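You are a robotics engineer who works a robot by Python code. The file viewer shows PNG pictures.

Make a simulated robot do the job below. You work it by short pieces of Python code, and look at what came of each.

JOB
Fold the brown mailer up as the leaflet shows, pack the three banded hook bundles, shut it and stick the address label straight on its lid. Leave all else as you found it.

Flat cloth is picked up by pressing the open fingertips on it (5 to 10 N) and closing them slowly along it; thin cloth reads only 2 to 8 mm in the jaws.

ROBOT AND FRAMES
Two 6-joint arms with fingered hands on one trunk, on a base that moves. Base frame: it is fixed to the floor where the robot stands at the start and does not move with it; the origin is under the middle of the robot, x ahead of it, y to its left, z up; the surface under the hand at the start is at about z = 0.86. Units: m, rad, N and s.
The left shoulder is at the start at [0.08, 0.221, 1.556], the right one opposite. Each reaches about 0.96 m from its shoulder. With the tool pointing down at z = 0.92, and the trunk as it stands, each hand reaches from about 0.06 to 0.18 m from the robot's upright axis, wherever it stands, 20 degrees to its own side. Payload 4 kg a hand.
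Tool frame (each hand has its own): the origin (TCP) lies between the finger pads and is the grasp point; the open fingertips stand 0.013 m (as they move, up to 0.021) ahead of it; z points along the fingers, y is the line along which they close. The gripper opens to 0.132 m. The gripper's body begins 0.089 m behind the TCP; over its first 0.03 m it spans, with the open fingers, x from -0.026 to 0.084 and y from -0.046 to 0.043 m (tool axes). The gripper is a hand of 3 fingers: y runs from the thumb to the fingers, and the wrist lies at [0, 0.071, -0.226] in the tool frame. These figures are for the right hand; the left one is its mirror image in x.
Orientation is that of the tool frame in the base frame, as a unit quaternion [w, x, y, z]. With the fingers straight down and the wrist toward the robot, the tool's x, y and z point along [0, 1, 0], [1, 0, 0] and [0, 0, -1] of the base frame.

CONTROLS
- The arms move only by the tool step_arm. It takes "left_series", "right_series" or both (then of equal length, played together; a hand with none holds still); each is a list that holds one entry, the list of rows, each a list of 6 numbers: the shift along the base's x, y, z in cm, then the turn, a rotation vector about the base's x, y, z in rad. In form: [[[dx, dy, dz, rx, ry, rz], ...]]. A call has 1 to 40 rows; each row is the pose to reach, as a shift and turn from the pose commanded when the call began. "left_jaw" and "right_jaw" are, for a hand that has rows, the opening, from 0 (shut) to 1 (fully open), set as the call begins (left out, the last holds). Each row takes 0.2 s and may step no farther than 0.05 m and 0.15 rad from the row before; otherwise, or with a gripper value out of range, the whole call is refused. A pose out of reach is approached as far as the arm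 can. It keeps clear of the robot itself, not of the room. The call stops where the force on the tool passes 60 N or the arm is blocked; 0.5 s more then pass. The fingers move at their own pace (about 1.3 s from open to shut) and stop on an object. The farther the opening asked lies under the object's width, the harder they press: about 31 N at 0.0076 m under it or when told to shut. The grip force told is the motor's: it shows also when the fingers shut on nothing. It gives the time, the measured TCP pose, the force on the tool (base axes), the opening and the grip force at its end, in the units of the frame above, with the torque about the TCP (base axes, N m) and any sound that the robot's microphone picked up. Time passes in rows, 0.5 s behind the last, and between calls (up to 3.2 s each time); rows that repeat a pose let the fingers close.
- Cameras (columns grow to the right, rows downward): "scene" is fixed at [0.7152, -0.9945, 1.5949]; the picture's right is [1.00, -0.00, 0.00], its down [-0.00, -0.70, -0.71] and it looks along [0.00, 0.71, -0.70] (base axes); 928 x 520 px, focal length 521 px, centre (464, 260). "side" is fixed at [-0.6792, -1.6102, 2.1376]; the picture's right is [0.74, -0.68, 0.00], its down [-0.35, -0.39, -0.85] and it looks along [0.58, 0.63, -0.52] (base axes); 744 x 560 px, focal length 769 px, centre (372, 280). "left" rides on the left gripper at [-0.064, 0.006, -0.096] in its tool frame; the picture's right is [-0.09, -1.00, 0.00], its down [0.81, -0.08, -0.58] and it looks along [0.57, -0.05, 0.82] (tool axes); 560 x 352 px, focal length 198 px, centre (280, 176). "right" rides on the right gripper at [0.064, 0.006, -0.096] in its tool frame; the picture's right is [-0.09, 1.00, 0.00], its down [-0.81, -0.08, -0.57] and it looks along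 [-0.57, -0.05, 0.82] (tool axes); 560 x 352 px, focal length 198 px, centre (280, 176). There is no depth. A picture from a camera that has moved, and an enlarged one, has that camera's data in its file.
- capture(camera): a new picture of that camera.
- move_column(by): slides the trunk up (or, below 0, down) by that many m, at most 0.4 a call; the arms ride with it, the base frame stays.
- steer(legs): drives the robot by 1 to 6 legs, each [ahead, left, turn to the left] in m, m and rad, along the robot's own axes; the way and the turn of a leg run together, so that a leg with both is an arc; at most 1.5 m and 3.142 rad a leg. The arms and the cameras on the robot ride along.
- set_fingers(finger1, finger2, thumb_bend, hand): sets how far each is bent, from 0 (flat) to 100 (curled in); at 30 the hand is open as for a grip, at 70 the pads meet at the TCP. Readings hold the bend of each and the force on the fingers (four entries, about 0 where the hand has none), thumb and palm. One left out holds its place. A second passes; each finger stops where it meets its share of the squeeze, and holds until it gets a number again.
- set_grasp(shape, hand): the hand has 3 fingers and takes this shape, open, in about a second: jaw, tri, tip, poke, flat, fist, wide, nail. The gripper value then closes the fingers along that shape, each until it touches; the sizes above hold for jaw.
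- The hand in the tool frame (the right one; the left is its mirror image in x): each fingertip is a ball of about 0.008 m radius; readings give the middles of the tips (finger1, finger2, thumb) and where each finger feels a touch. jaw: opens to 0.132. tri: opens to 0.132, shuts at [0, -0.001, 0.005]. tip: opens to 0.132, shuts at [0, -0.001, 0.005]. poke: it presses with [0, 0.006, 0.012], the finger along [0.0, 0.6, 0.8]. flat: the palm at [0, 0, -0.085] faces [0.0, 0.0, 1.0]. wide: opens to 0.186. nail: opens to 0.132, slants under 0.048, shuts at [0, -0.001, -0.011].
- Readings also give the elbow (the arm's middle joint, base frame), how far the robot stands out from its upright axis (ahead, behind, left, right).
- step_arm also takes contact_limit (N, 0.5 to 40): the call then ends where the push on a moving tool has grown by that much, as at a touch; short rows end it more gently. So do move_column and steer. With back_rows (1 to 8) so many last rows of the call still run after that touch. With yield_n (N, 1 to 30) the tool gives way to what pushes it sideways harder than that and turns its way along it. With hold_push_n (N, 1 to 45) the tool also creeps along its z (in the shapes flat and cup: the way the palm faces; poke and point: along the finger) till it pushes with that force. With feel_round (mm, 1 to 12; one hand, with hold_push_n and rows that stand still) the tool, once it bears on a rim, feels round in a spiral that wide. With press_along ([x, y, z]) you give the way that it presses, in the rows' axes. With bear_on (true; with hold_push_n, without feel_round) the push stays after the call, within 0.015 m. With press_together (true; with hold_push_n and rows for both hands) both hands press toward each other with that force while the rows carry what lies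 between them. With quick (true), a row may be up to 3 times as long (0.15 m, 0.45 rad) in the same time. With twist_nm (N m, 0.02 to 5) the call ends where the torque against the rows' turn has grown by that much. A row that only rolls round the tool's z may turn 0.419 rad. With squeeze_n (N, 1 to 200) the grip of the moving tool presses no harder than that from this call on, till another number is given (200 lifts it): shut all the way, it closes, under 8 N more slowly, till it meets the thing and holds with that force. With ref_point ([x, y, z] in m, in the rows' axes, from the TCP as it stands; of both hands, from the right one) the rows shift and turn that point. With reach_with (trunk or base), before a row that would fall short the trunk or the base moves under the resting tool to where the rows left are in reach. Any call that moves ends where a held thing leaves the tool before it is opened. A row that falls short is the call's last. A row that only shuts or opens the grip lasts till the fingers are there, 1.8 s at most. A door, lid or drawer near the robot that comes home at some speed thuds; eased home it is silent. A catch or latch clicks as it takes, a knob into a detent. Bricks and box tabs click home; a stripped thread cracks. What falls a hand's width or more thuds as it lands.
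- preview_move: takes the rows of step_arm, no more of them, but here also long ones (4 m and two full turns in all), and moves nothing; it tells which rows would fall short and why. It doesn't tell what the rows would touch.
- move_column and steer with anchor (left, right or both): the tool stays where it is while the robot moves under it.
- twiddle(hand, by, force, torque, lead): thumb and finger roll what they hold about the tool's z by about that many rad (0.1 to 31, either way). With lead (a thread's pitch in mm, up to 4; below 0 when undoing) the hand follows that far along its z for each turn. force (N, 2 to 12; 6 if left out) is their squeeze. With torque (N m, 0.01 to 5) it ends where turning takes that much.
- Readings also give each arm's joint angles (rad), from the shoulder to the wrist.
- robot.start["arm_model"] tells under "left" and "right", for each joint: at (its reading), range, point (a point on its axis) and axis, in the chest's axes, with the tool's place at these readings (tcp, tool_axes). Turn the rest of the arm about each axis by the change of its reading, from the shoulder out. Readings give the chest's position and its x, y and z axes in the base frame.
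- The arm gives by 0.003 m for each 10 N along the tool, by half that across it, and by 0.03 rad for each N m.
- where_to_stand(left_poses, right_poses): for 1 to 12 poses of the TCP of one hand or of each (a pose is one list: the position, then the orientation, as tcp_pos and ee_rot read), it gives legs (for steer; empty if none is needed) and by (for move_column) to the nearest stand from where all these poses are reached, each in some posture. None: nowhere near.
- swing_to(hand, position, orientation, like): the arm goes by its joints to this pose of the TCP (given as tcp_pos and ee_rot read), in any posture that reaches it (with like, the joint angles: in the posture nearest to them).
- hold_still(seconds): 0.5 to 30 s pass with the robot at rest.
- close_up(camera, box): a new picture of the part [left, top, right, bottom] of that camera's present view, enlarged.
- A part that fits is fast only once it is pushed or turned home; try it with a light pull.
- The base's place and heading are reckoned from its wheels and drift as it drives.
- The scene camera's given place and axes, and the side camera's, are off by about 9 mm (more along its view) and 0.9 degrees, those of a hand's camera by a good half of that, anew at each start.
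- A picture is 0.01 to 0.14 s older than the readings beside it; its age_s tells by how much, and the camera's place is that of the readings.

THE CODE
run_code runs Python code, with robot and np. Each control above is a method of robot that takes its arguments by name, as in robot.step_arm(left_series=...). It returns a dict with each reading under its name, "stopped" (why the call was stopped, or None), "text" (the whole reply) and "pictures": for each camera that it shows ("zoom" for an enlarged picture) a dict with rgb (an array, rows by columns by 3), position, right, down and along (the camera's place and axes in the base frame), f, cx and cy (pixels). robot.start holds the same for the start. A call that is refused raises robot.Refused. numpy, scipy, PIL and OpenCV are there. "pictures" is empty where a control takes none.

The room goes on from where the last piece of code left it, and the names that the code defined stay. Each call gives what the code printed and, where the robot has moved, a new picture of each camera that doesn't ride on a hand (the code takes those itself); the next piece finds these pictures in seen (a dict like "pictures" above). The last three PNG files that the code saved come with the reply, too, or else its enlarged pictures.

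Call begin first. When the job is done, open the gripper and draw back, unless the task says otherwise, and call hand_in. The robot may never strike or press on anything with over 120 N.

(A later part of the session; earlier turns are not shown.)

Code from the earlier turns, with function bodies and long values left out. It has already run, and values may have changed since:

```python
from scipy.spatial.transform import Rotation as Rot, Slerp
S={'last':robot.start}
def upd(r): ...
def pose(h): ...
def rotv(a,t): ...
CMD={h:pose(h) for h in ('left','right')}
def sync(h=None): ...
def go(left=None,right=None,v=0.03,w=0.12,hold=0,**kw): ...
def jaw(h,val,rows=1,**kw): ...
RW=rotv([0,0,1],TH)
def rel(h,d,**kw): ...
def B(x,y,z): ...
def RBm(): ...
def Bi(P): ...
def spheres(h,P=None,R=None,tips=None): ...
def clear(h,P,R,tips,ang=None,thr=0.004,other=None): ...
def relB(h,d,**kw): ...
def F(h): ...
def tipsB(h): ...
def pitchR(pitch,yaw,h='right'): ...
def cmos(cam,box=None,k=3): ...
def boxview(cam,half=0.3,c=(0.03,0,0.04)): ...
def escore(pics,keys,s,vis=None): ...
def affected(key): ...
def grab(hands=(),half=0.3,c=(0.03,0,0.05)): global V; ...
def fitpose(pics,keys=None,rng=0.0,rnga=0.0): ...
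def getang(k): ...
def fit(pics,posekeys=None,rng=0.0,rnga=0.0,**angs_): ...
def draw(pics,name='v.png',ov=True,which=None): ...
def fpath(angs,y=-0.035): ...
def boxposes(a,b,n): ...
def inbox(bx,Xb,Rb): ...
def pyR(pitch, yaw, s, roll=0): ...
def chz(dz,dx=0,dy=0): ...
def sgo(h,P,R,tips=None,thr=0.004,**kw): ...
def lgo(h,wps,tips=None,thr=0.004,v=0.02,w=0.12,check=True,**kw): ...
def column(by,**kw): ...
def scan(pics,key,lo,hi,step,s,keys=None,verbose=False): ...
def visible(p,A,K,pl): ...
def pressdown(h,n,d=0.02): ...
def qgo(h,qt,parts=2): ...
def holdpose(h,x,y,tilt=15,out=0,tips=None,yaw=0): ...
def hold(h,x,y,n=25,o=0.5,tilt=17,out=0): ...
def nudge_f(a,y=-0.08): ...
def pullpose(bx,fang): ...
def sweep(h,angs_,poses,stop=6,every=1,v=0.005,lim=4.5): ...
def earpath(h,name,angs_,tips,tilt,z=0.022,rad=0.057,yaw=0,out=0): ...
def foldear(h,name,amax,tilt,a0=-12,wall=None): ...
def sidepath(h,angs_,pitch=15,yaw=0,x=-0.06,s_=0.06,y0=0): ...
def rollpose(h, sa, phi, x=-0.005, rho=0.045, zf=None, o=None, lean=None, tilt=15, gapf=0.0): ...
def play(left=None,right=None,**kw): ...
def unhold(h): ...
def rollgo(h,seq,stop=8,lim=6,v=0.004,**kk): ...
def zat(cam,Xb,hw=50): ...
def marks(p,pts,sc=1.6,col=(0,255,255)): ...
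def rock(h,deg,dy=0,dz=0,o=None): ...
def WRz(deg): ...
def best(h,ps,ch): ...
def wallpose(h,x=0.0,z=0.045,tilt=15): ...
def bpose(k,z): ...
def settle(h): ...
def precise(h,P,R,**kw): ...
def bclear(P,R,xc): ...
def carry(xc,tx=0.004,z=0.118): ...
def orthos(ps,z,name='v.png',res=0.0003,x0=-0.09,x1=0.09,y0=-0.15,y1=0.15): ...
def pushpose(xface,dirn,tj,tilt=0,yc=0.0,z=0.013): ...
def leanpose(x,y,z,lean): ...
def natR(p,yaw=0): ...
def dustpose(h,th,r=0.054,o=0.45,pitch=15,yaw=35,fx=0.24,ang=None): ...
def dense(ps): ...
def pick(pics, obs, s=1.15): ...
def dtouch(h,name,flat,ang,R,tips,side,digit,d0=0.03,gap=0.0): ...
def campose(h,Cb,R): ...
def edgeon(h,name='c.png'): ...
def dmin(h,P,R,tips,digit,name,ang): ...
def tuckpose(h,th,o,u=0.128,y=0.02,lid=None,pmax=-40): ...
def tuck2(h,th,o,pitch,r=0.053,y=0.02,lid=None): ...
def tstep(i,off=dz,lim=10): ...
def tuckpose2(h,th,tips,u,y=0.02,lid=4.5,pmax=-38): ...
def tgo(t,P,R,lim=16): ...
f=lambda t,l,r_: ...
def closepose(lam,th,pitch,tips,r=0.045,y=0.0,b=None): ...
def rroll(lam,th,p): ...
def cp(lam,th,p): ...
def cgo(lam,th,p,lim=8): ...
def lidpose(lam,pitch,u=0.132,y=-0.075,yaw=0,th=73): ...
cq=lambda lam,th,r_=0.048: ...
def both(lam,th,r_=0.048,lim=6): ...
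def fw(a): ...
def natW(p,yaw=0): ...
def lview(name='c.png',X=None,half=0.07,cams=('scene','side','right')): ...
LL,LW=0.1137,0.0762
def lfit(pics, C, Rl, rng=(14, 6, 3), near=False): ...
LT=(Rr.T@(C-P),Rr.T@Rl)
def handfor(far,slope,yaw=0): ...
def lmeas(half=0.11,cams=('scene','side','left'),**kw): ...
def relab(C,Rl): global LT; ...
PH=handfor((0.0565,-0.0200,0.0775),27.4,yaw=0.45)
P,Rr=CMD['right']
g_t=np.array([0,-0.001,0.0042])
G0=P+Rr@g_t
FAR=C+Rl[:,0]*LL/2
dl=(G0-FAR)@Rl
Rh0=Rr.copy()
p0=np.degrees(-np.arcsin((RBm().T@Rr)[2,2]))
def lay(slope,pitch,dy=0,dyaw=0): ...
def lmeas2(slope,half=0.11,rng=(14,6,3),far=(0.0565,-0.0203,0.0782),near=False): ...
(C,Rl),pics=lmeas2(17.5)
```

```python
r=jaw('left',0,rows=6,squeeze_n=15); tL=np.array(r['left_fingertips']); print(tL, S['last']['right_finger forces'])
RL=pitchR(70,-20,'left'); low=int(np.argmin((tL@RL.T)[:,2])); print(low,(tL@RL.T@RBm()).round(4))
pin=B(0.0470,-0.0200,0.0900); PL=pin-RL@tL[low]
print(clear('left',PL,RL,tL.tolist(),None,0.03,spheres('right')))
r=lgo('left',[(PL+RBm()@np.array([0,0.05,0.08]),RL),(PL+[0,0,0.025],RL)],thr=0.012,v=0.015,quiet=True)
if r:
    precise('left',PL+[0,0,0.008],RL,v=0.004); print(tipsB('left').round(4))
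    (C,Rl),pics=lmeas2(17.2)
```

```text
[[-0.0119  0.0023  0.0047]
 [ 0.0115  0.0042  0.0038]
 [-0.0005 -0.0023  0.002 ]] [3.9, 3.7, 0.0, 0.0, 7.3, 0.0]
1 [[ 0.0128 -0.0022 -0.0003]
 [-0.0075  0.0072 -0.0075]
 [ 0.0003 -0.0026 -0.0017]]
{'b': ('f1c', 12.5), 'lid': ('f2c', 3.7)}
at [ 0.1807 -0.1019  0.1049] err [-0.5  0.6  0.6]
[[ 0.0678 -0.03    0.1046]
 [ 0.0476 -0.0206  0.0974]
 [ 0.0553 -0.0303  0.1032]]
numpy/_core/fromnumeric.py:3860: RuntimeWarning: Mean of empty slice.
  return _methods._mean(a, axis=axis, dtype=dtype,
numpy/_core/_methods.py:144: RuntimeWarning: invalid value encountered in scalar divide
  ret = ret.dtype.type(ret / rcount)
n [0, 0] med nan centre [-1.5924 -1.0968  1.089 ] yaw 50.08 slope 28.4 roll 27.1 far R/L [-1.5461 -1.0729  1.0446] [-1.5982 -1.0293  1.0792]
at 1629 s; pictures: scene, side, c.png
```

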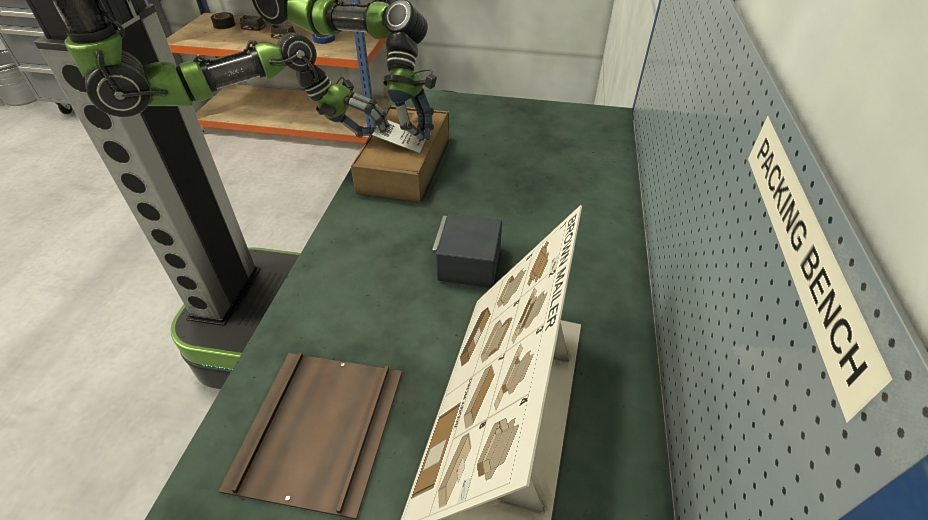

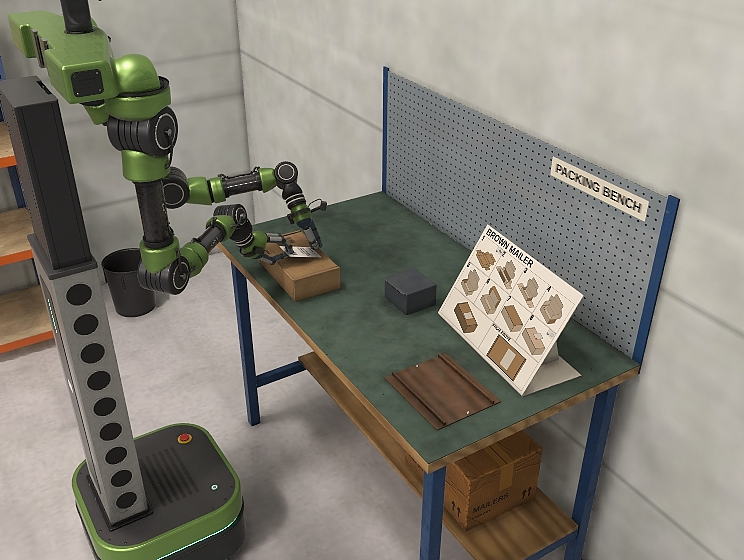

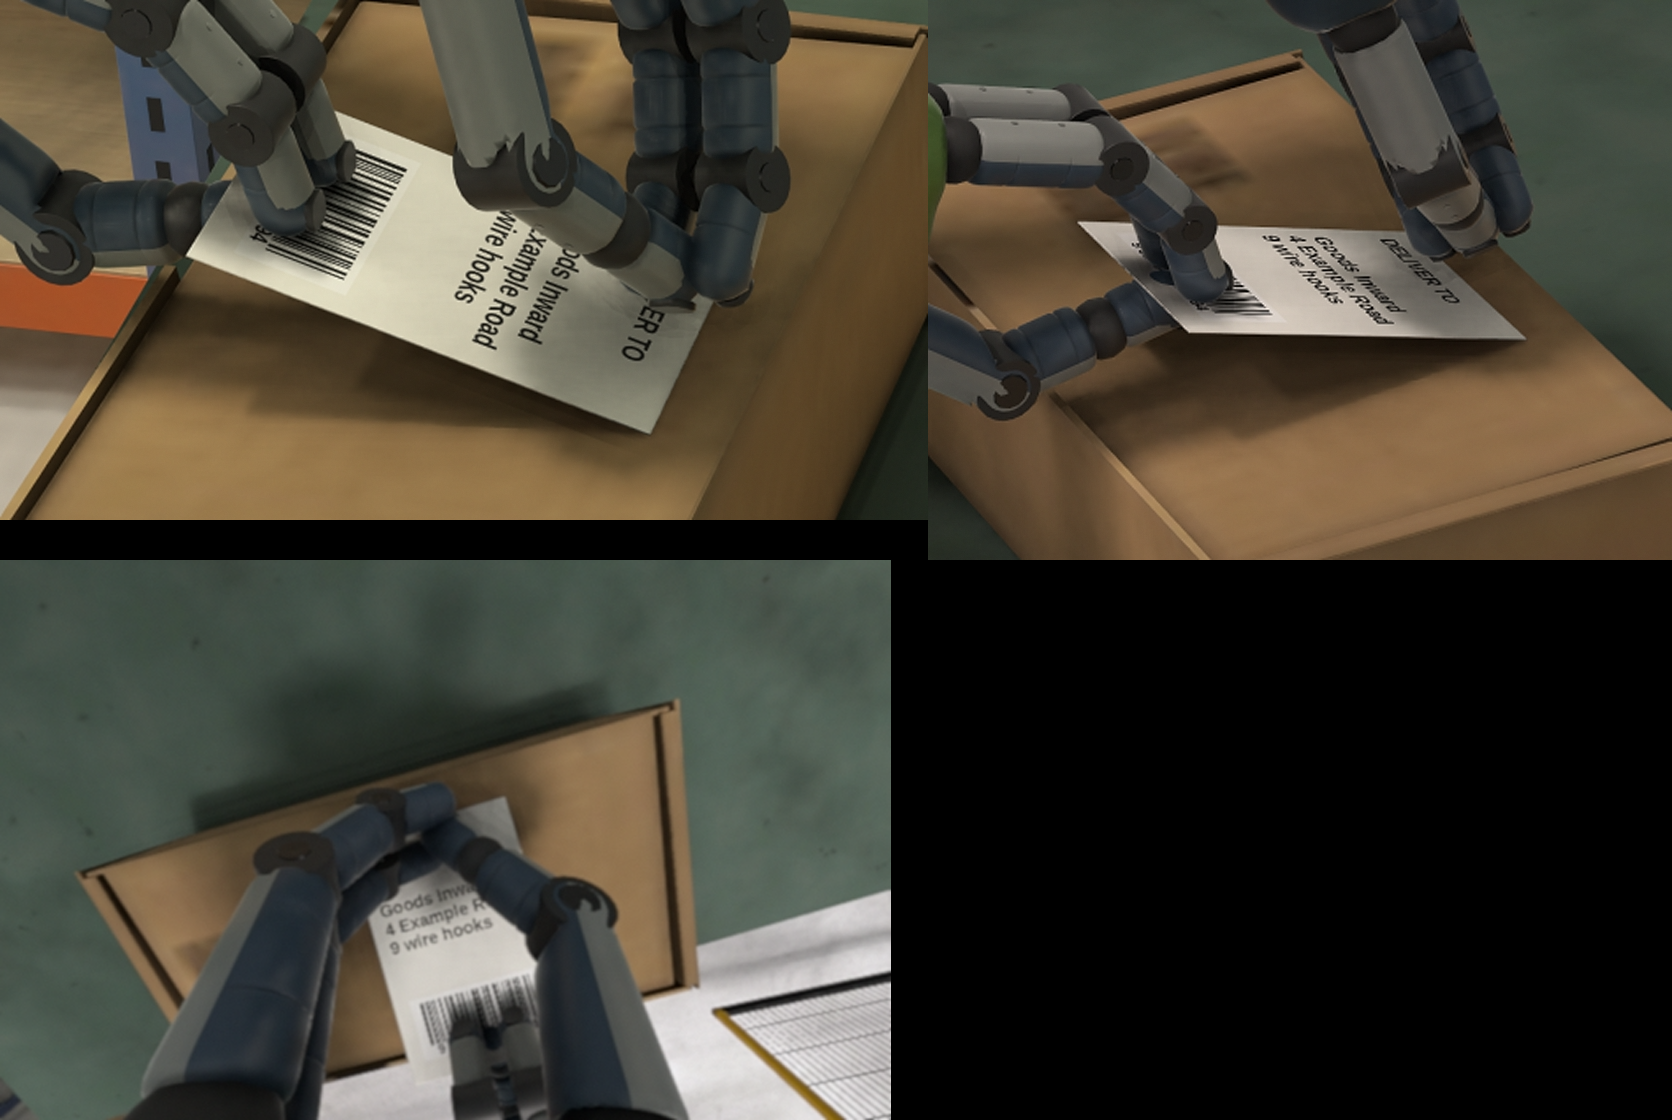

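```python
def fmean(h,s=0.8):
    r=upd(robot.hold_still(seconds=s)); return RW.T@np.array(r.get(h+'_mean force',r[h+'_force']))
f0=fmean('left'); print(f0,S['last']['left_finger forces'])
relB('left',[-0.003,0,-0.002],v=0.002,quiet=True)
for i in range(10):
    r=relB('left',[0,0,-0.001],v=0.001,quiet=True,hold=3); f=RW.T@np.array(r['left_mean force'])-f0
    print(tipsB('left')[1].round(4),f.round(1),r['left_finger forces'],r['right_finger forces'])
    if f[2]>1.6: break
pics=lview(X=(0.01,-0.02,0.09),half=0.09,cams=('scene','side','right'))
```

```text
[-0.0282 -0.0664 -0.1   ] [0.1, 0.1, 0.0, 0.1, 0.1, 0.1]
[ 0.0444 -0.02    0.0956] [-0.3  0.2  0. ] [0.0, 0.1, 0.0, 0.1, 0.0, 0.0] [3.9, 3.7, 0.0, 0.0, 7.2, 0.0]
[ 0.0432 -0.0207  0.0964] [-0.1  0.1  0.2] [0.1, 0.0, 0.0, 0.0, 0.0, 0.1] [3.8, 3.8, 0.0, 0.0, 7.3, 0.0]
[ 0.0433 -0.0204  0.093 ] [-0.3  0.2  0.1] [0.0, 0.0, 0.1, 0.0, 0.1, 0.1] [4.0, 3.7, 0.0, 0.1, 7.3, 0.1]
[ 0.0444 -0.0213  0.0922] [0.2 0.5 0.6] [0.0, 0.0, 0.1, 0.0, 0.0, 0.0] [3.8, 3.5, 0.0, 0.0, 7.4, 0.0]
[ 0.0435 -0.0212  0.0929] [ 0.9 -0.4  1.8] [0.0, 0.1, 0.0, 0.0, 0.0, 0.1] [3.8, 3.6, 0.1, 0.0, 7.6, 0.0]
at 1635 s; pictures: scene, side, c.png
```

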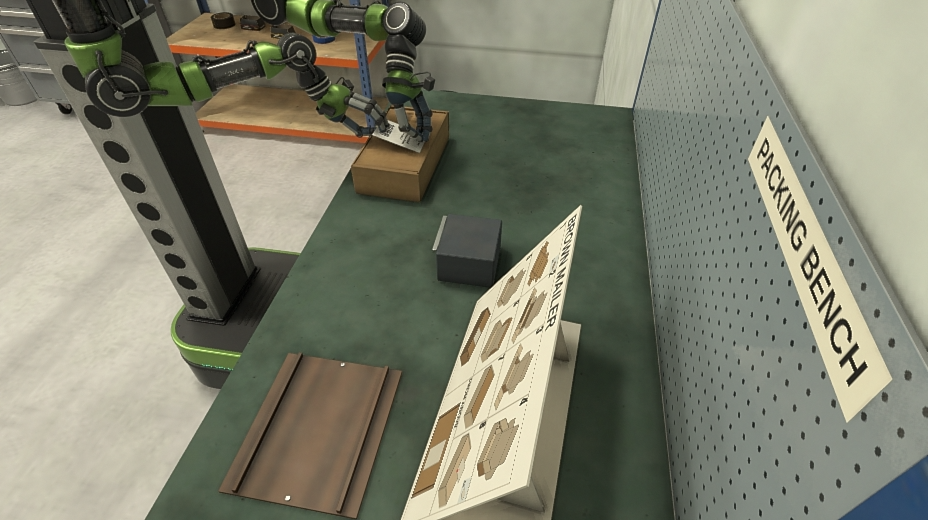

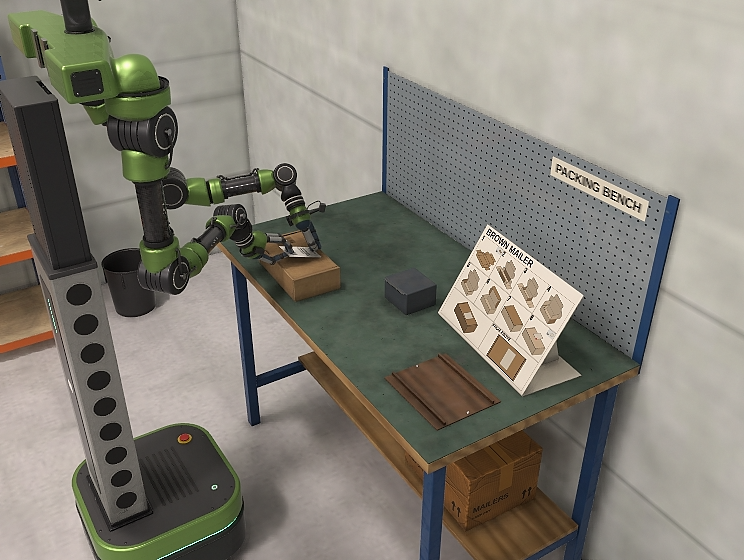

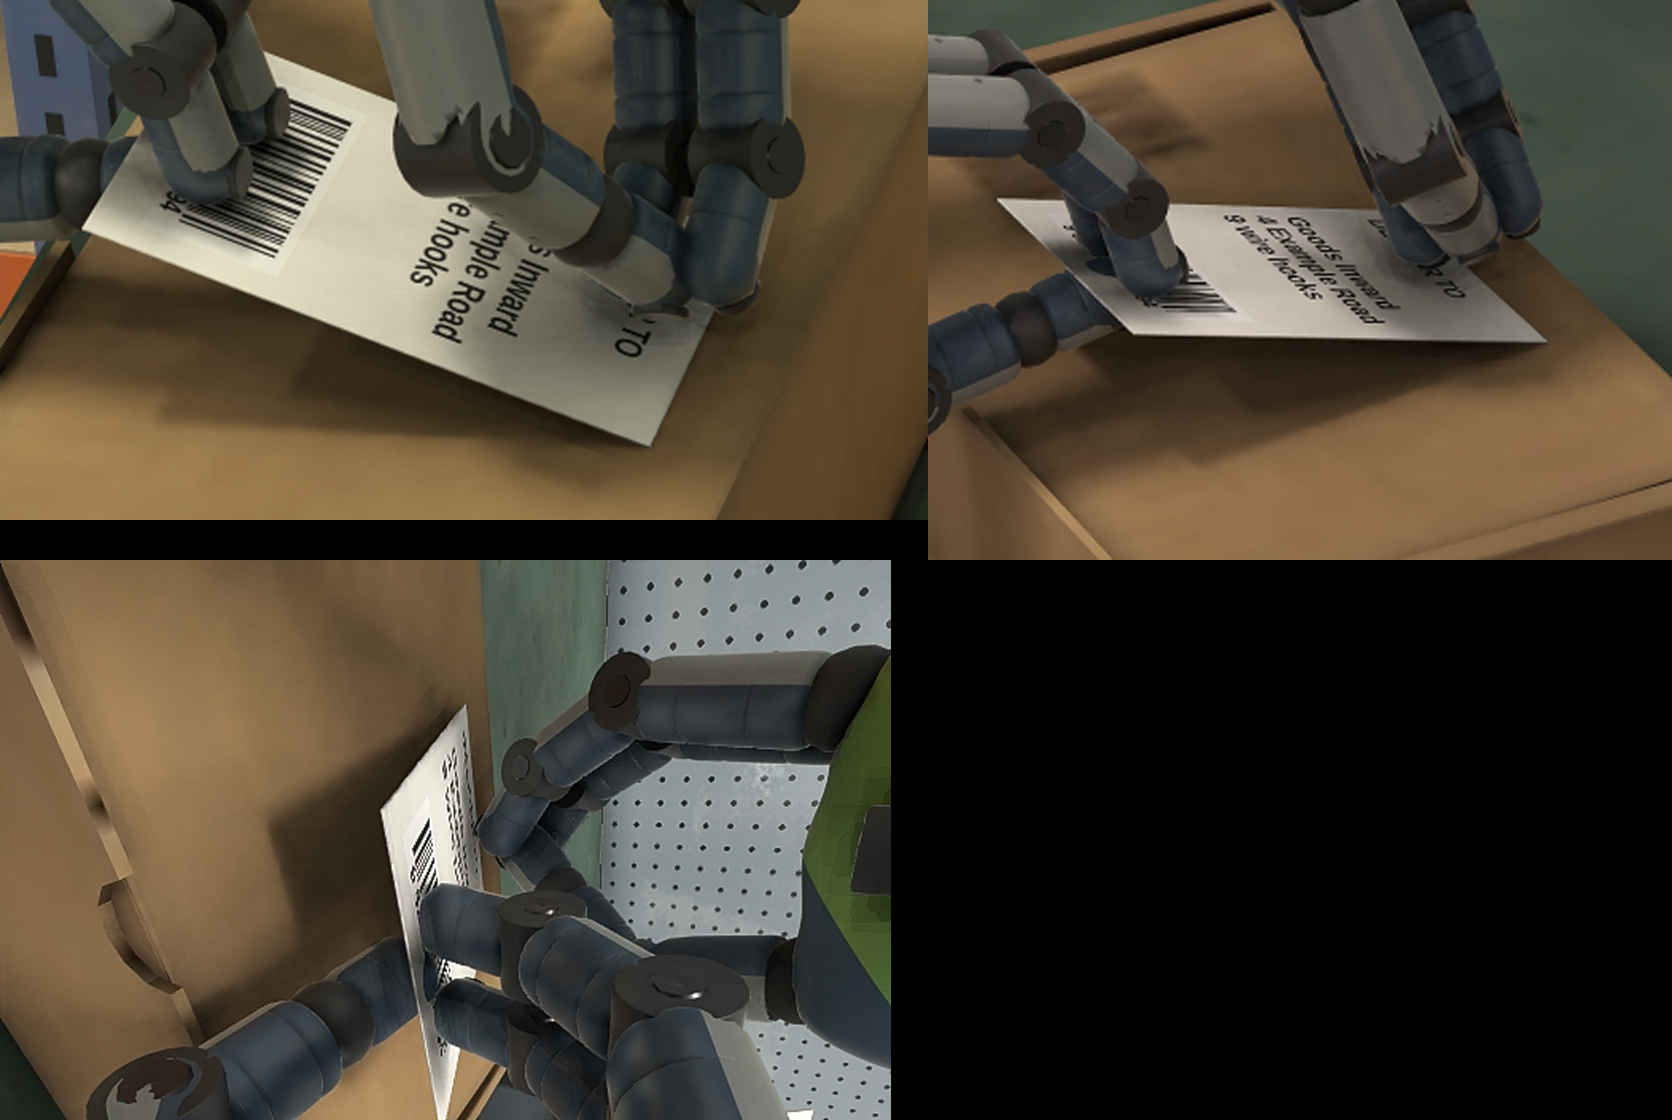

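```python
r=play(left=[CMD['left']]*4,hold_push_n=2.5,press_along=[0,0,-1],bear_on=True,quiet=True); print(F('left'),tipsB('left')[1])
P,Rr=CMD['right']
r=play(right=[(P+[0,0,0.001],Rr)]+[(P+[0,0,0.002],Rr)]*3,rj=0.045,quiet=True); print(F('left'),F('right'),r['right_finger forces'],r['right_fingertips'],r['right_opening'],tipsB('left')[1])
print(clear('right',*pose('right'),r['right_fingertips'],None,0.02))
pics=lview(X=(0.01,-0.02,0.09),half=0.09,cams=('scene','side','right'))
```

```text
[ 0.7935 -0.9697  3.1   ] [ 0.0421 -0.0206  0.0936]
[ 1.4017 -0.9567  2.1   ] [ 0.6452 -0.1836 -0.6   ] [0.1, 0.0, 0.0, 0.0, 0.4, 0.1] [[0.0127, 0.0104, 0.0054], [-0.0124, 0.0107, 0.0052], [-0.0003, -0.0124, 0.0035]] 0.0068 [ 0.042  -0.0205  0.0936]
{'f': ('thb', 7.6), 'lid': ('thb', 8.0), 'tuck': ('thb', 8.0)}
at 1640 s; pictures: scene, side, c.png
```

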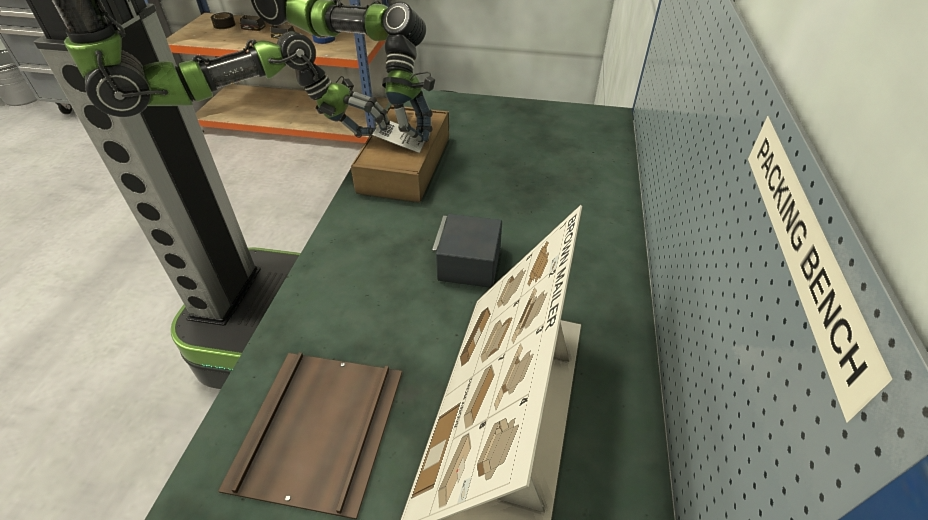

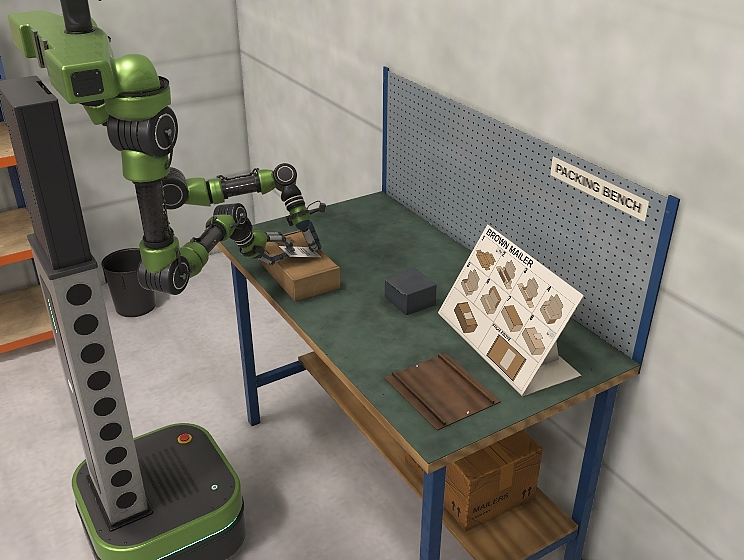

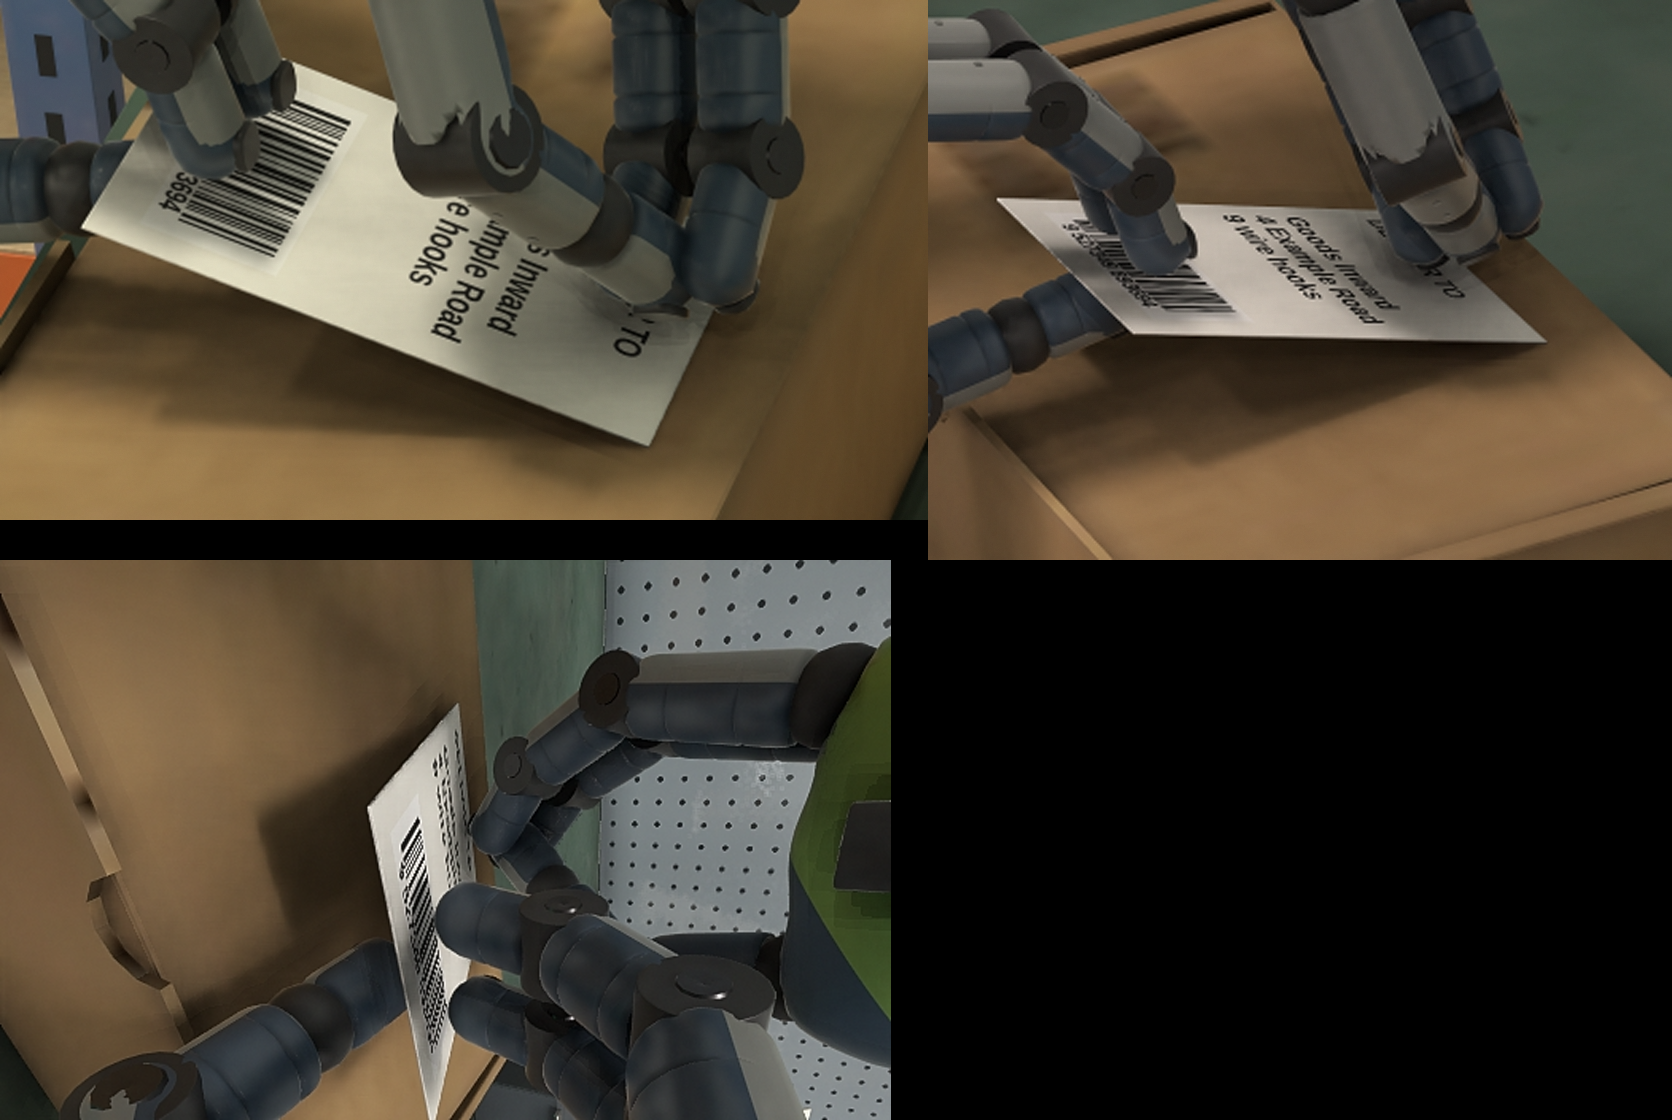

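```python
r=relB('right',[0,0,-0.004],v=0.001,quiet=True,hold=2,contact_limit=2); print(F('left').round(1),F('right').round(1),r['right_finger forces'])
r=relB('right',[-0.008,0,-0.001],v=0.001,quiet=True,hold=2); print(F('left').round(1),F('right').round(1),r['right_finger forces'],clear('right',*pose('right'),r['right_fingertips'],None,0.02))
pics=lview('c0.png',X=(0.01,-0.02,0.09),half=0.09,cams=('scene','side','right'))
```

```text
[1.1 0.2 2.2] [ 0.4 -0.1 -0.6] [0.1, 0.0, 0.0, 0.1, 0.4, 0.0]
[ 0.3 -0.4  0.6] [-0.2 -0.1 -0.5] [0.0, 0.0, 0.0, 0.0, 0.2, 0.0] {'f': ('thb', 4.4), 'lid': ('thc', 5.2), 'tuck': ('thc', 5.2)}
at 1647 s; pictures: scene, side, c0.png
```

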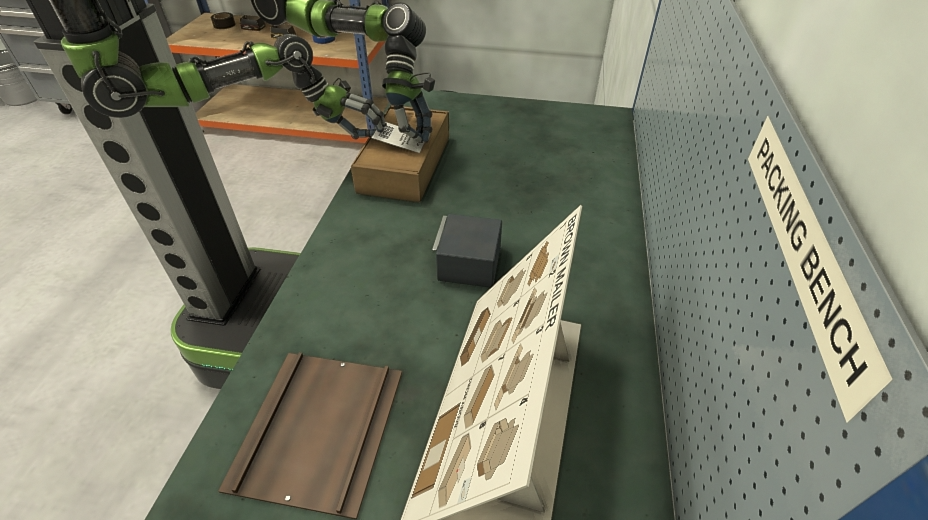

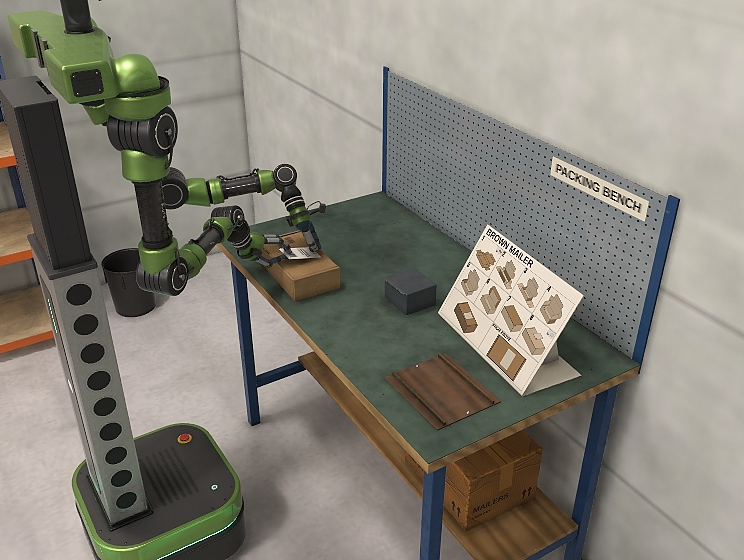

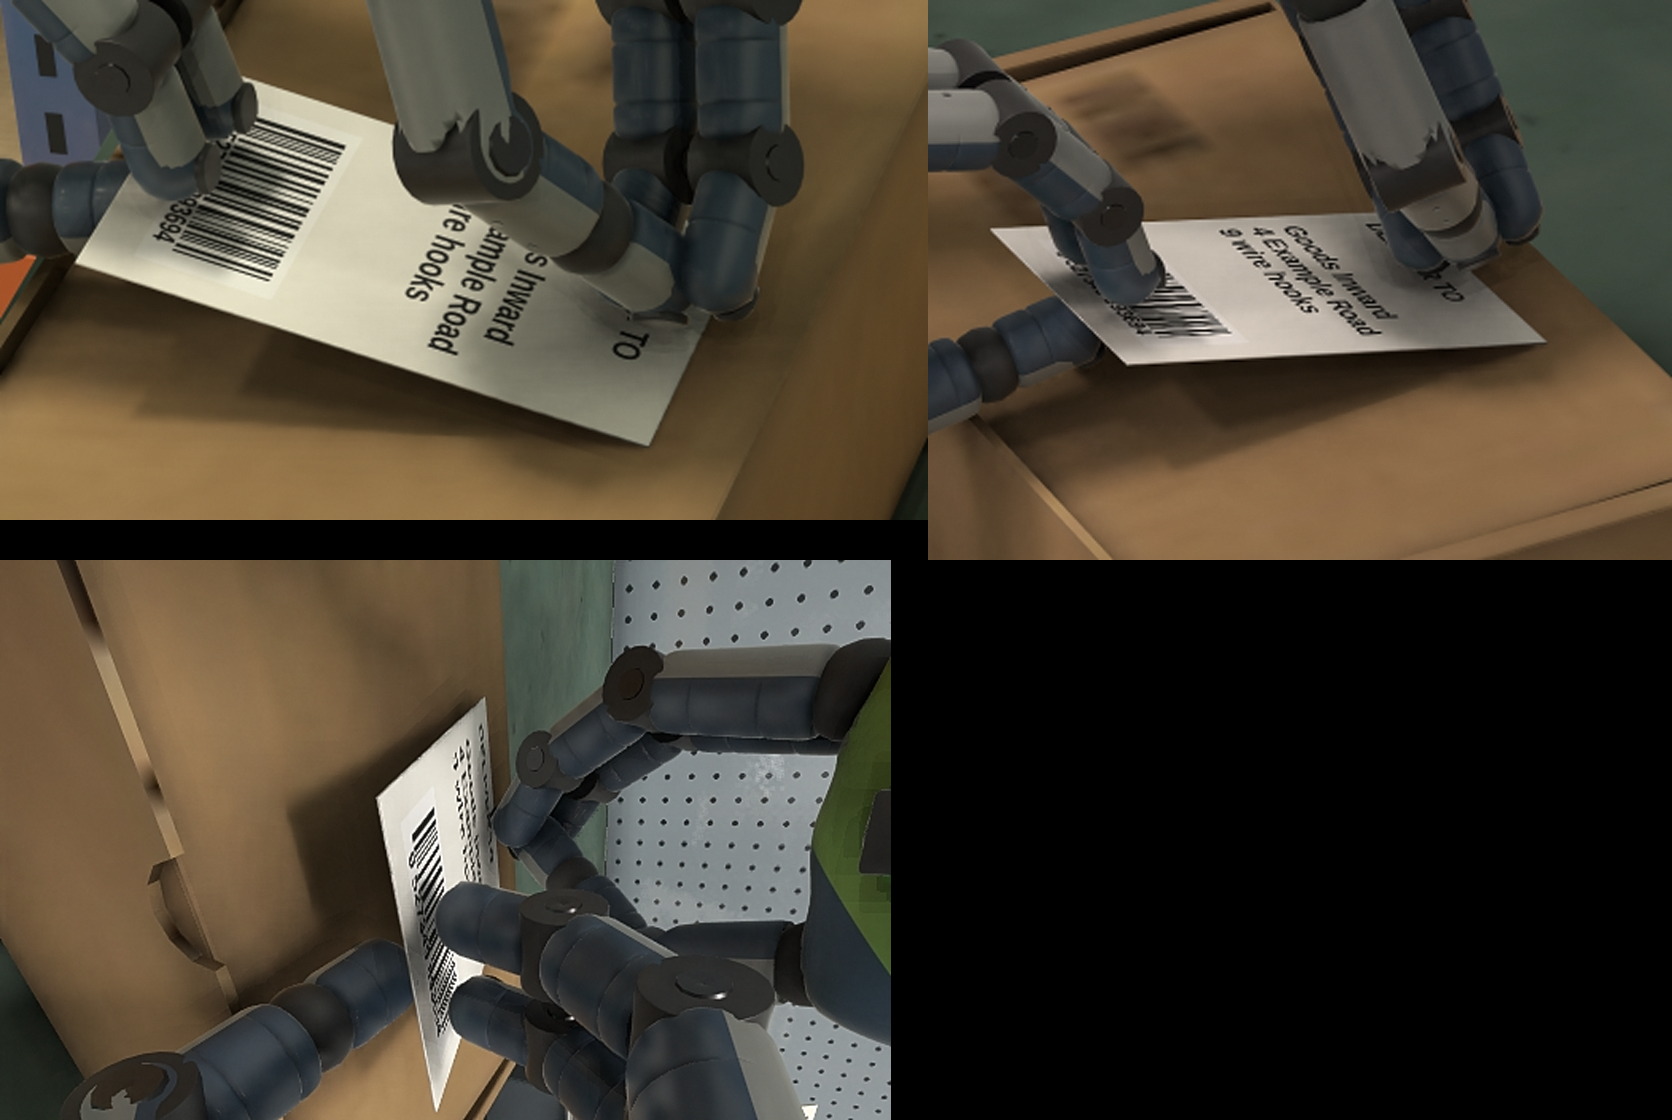

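```python
print(fmean('left',1.5))
if fmean('left')[2]<1.6:
    sync('left'); r=play(left=[CMD['left']]*5,hold_push_n=2.5,press_along=[0,0,-1],bear_on=True,quiet=True); print(F('left'))
for i in range(3):
    r=relB('right',[-0.005,0,0.0],v=0.001,quiet=True,hold=2); print(F('left').round(1),F('right').round(1),r['right_finger forces'],tipsB('left')[1].round(4))
r=relB('right',[-0.015,0,0.004],v=0.003,quiet=True); print(fmean('left',1.5),tipsB('left')[1].round(4))
pics=lview('c0.png',X=(0.0,-0.02,0.08),half=0.10,cams=('scene','side','right'))
```

```text
[0.2807 0.5618 2.38  ]
[-0.6 -0.8  2.2] [ 0.3 -0.   0.5] [0.0, 0.1, 0.0, 0.0, 0.3, 0.1] [ 0.0432 -0.0202  0.0918]
[ 0.6 -0.5  2.7] [ 0.1 -0.2 -0.4] [0.0, 0.1, 0.1, 0.0, 0.3, 0.0] [ 0.0425 -0.0208  0.0907]
[-0.2  0.8  1.1] [ 0.7 -0.6 -0.9] [0.0, 0.0, 0.0, 0.0, 0.0, 0.0] [ 0.0424 -0.0207  0.0864]
[0.3918 0.6743 2.07  ] [ 0.0425 -0.0207  0.0862]
at 1660 s; pictures: scene, side, c0.png
```

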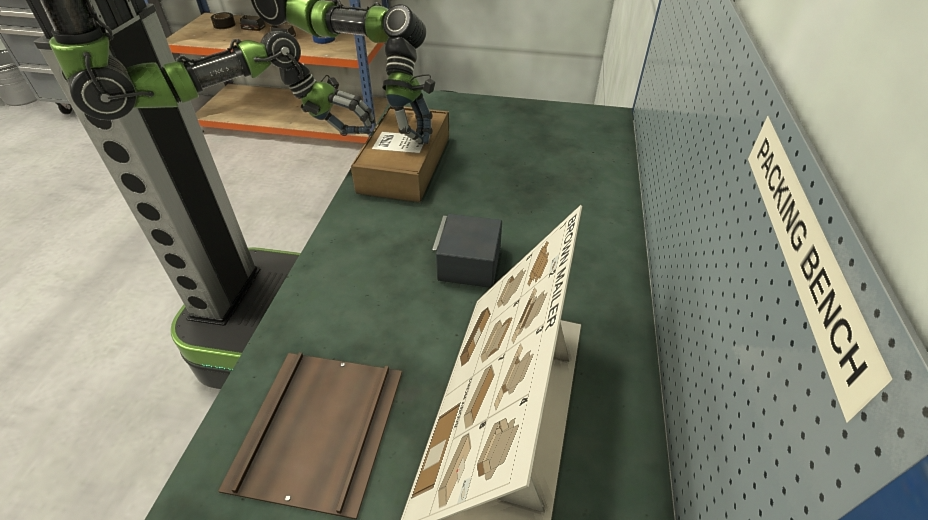

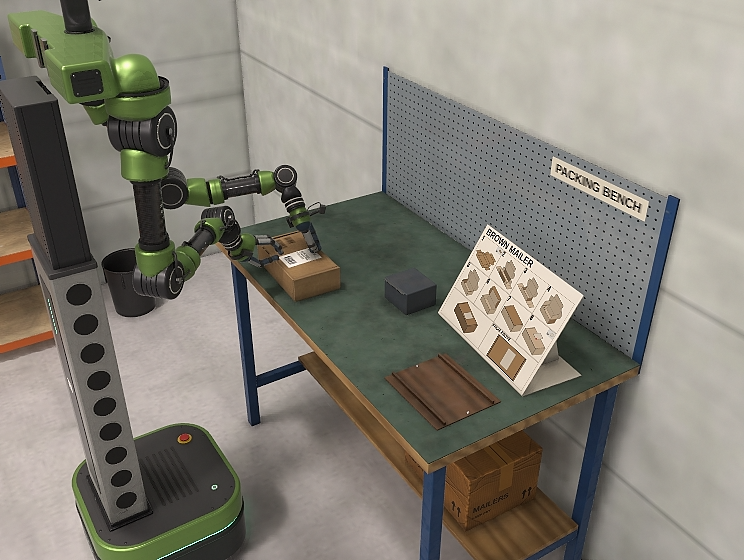

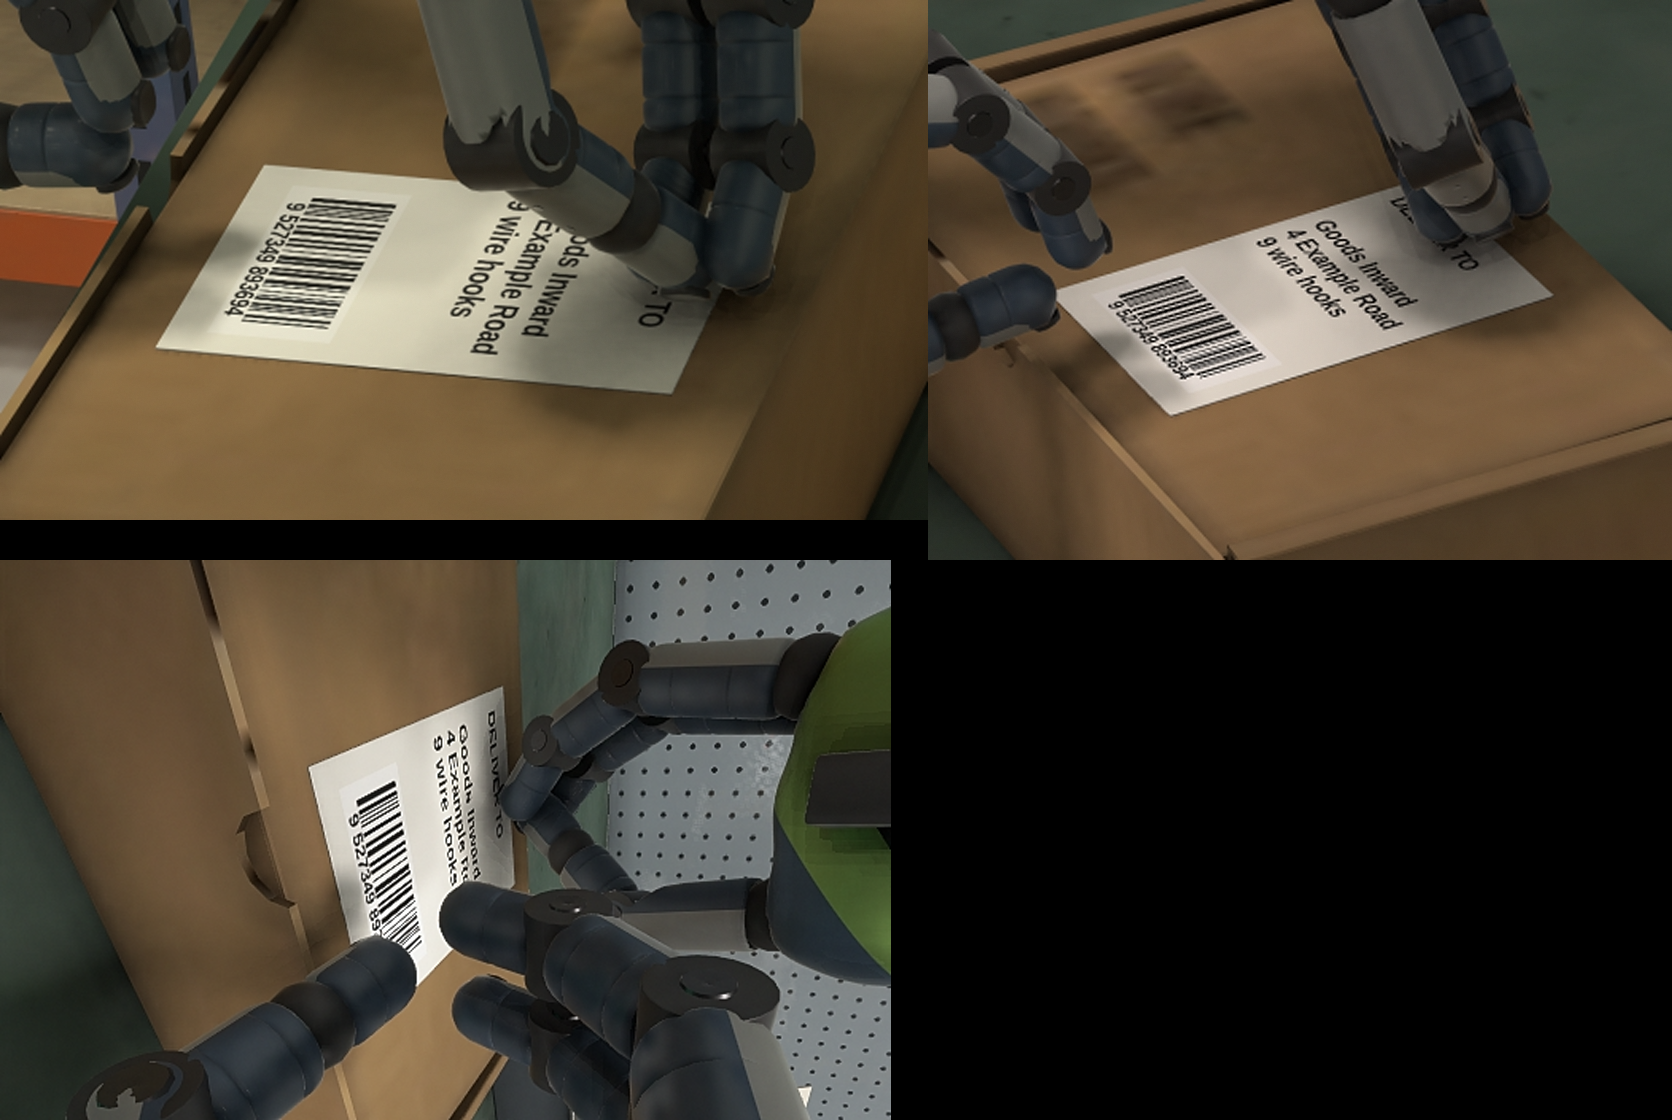

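```python
sync('left'); print(Bi(CMD['left'][0]))
rel('left',[0,0,0.022],v=0.004,quiet=True); settle('left'); print(tipsB('left')[1],F('left'))
r=lgo('right',[(CMD['right'][0]+RBm()@np.array([-0.01,0,0.04]),None),(B(-0.06,-0.22,0.2),natR(30))],thr=0.003,v=0.015,quiet=True)
r=lgo('left',[(B(0.0,0.03,0.2),pitchR(65,-10,'left'))],thr=0.003,v=0.015,quiet=True); settle('left')
def lfinal(name='o.png'):
    (C,Rl),pics=lmeas2(-2,far=(0.0565,-0.0203,0.0782),near=True,rng=(12,6,3))
    V['s1']=boxview('scene',0.2,(0,0,0.05)); V['s2']=boxview('side',0.2,(0,0,0.05)); V['l1']=cmos('left',k=2)
    orthos([V['s1'],V['s2'],V['l1']],0.0765,name,res=0.00033,x0=-0.1,x1=0.1,y0=-0.16,y1=0.16); return C,Rl
C,Rl=lfinal()
```

```text
[ 0.0502 -0.028   0.0946]
[ 0.0435 -0.0186  0.1072] [0.2948 0.0556 0.2   ]
n [83, 43] med 0.24 centre [-0.0005 -0.0209  0.0764] yaw 1.07 slope -1.5 roll -0.4 far R/L [ 0.057  -0.0579  0.0783] [0.0556 0.0183 0.0777]
at 1674 s; pictures: scene, side, c.png, o.png
```

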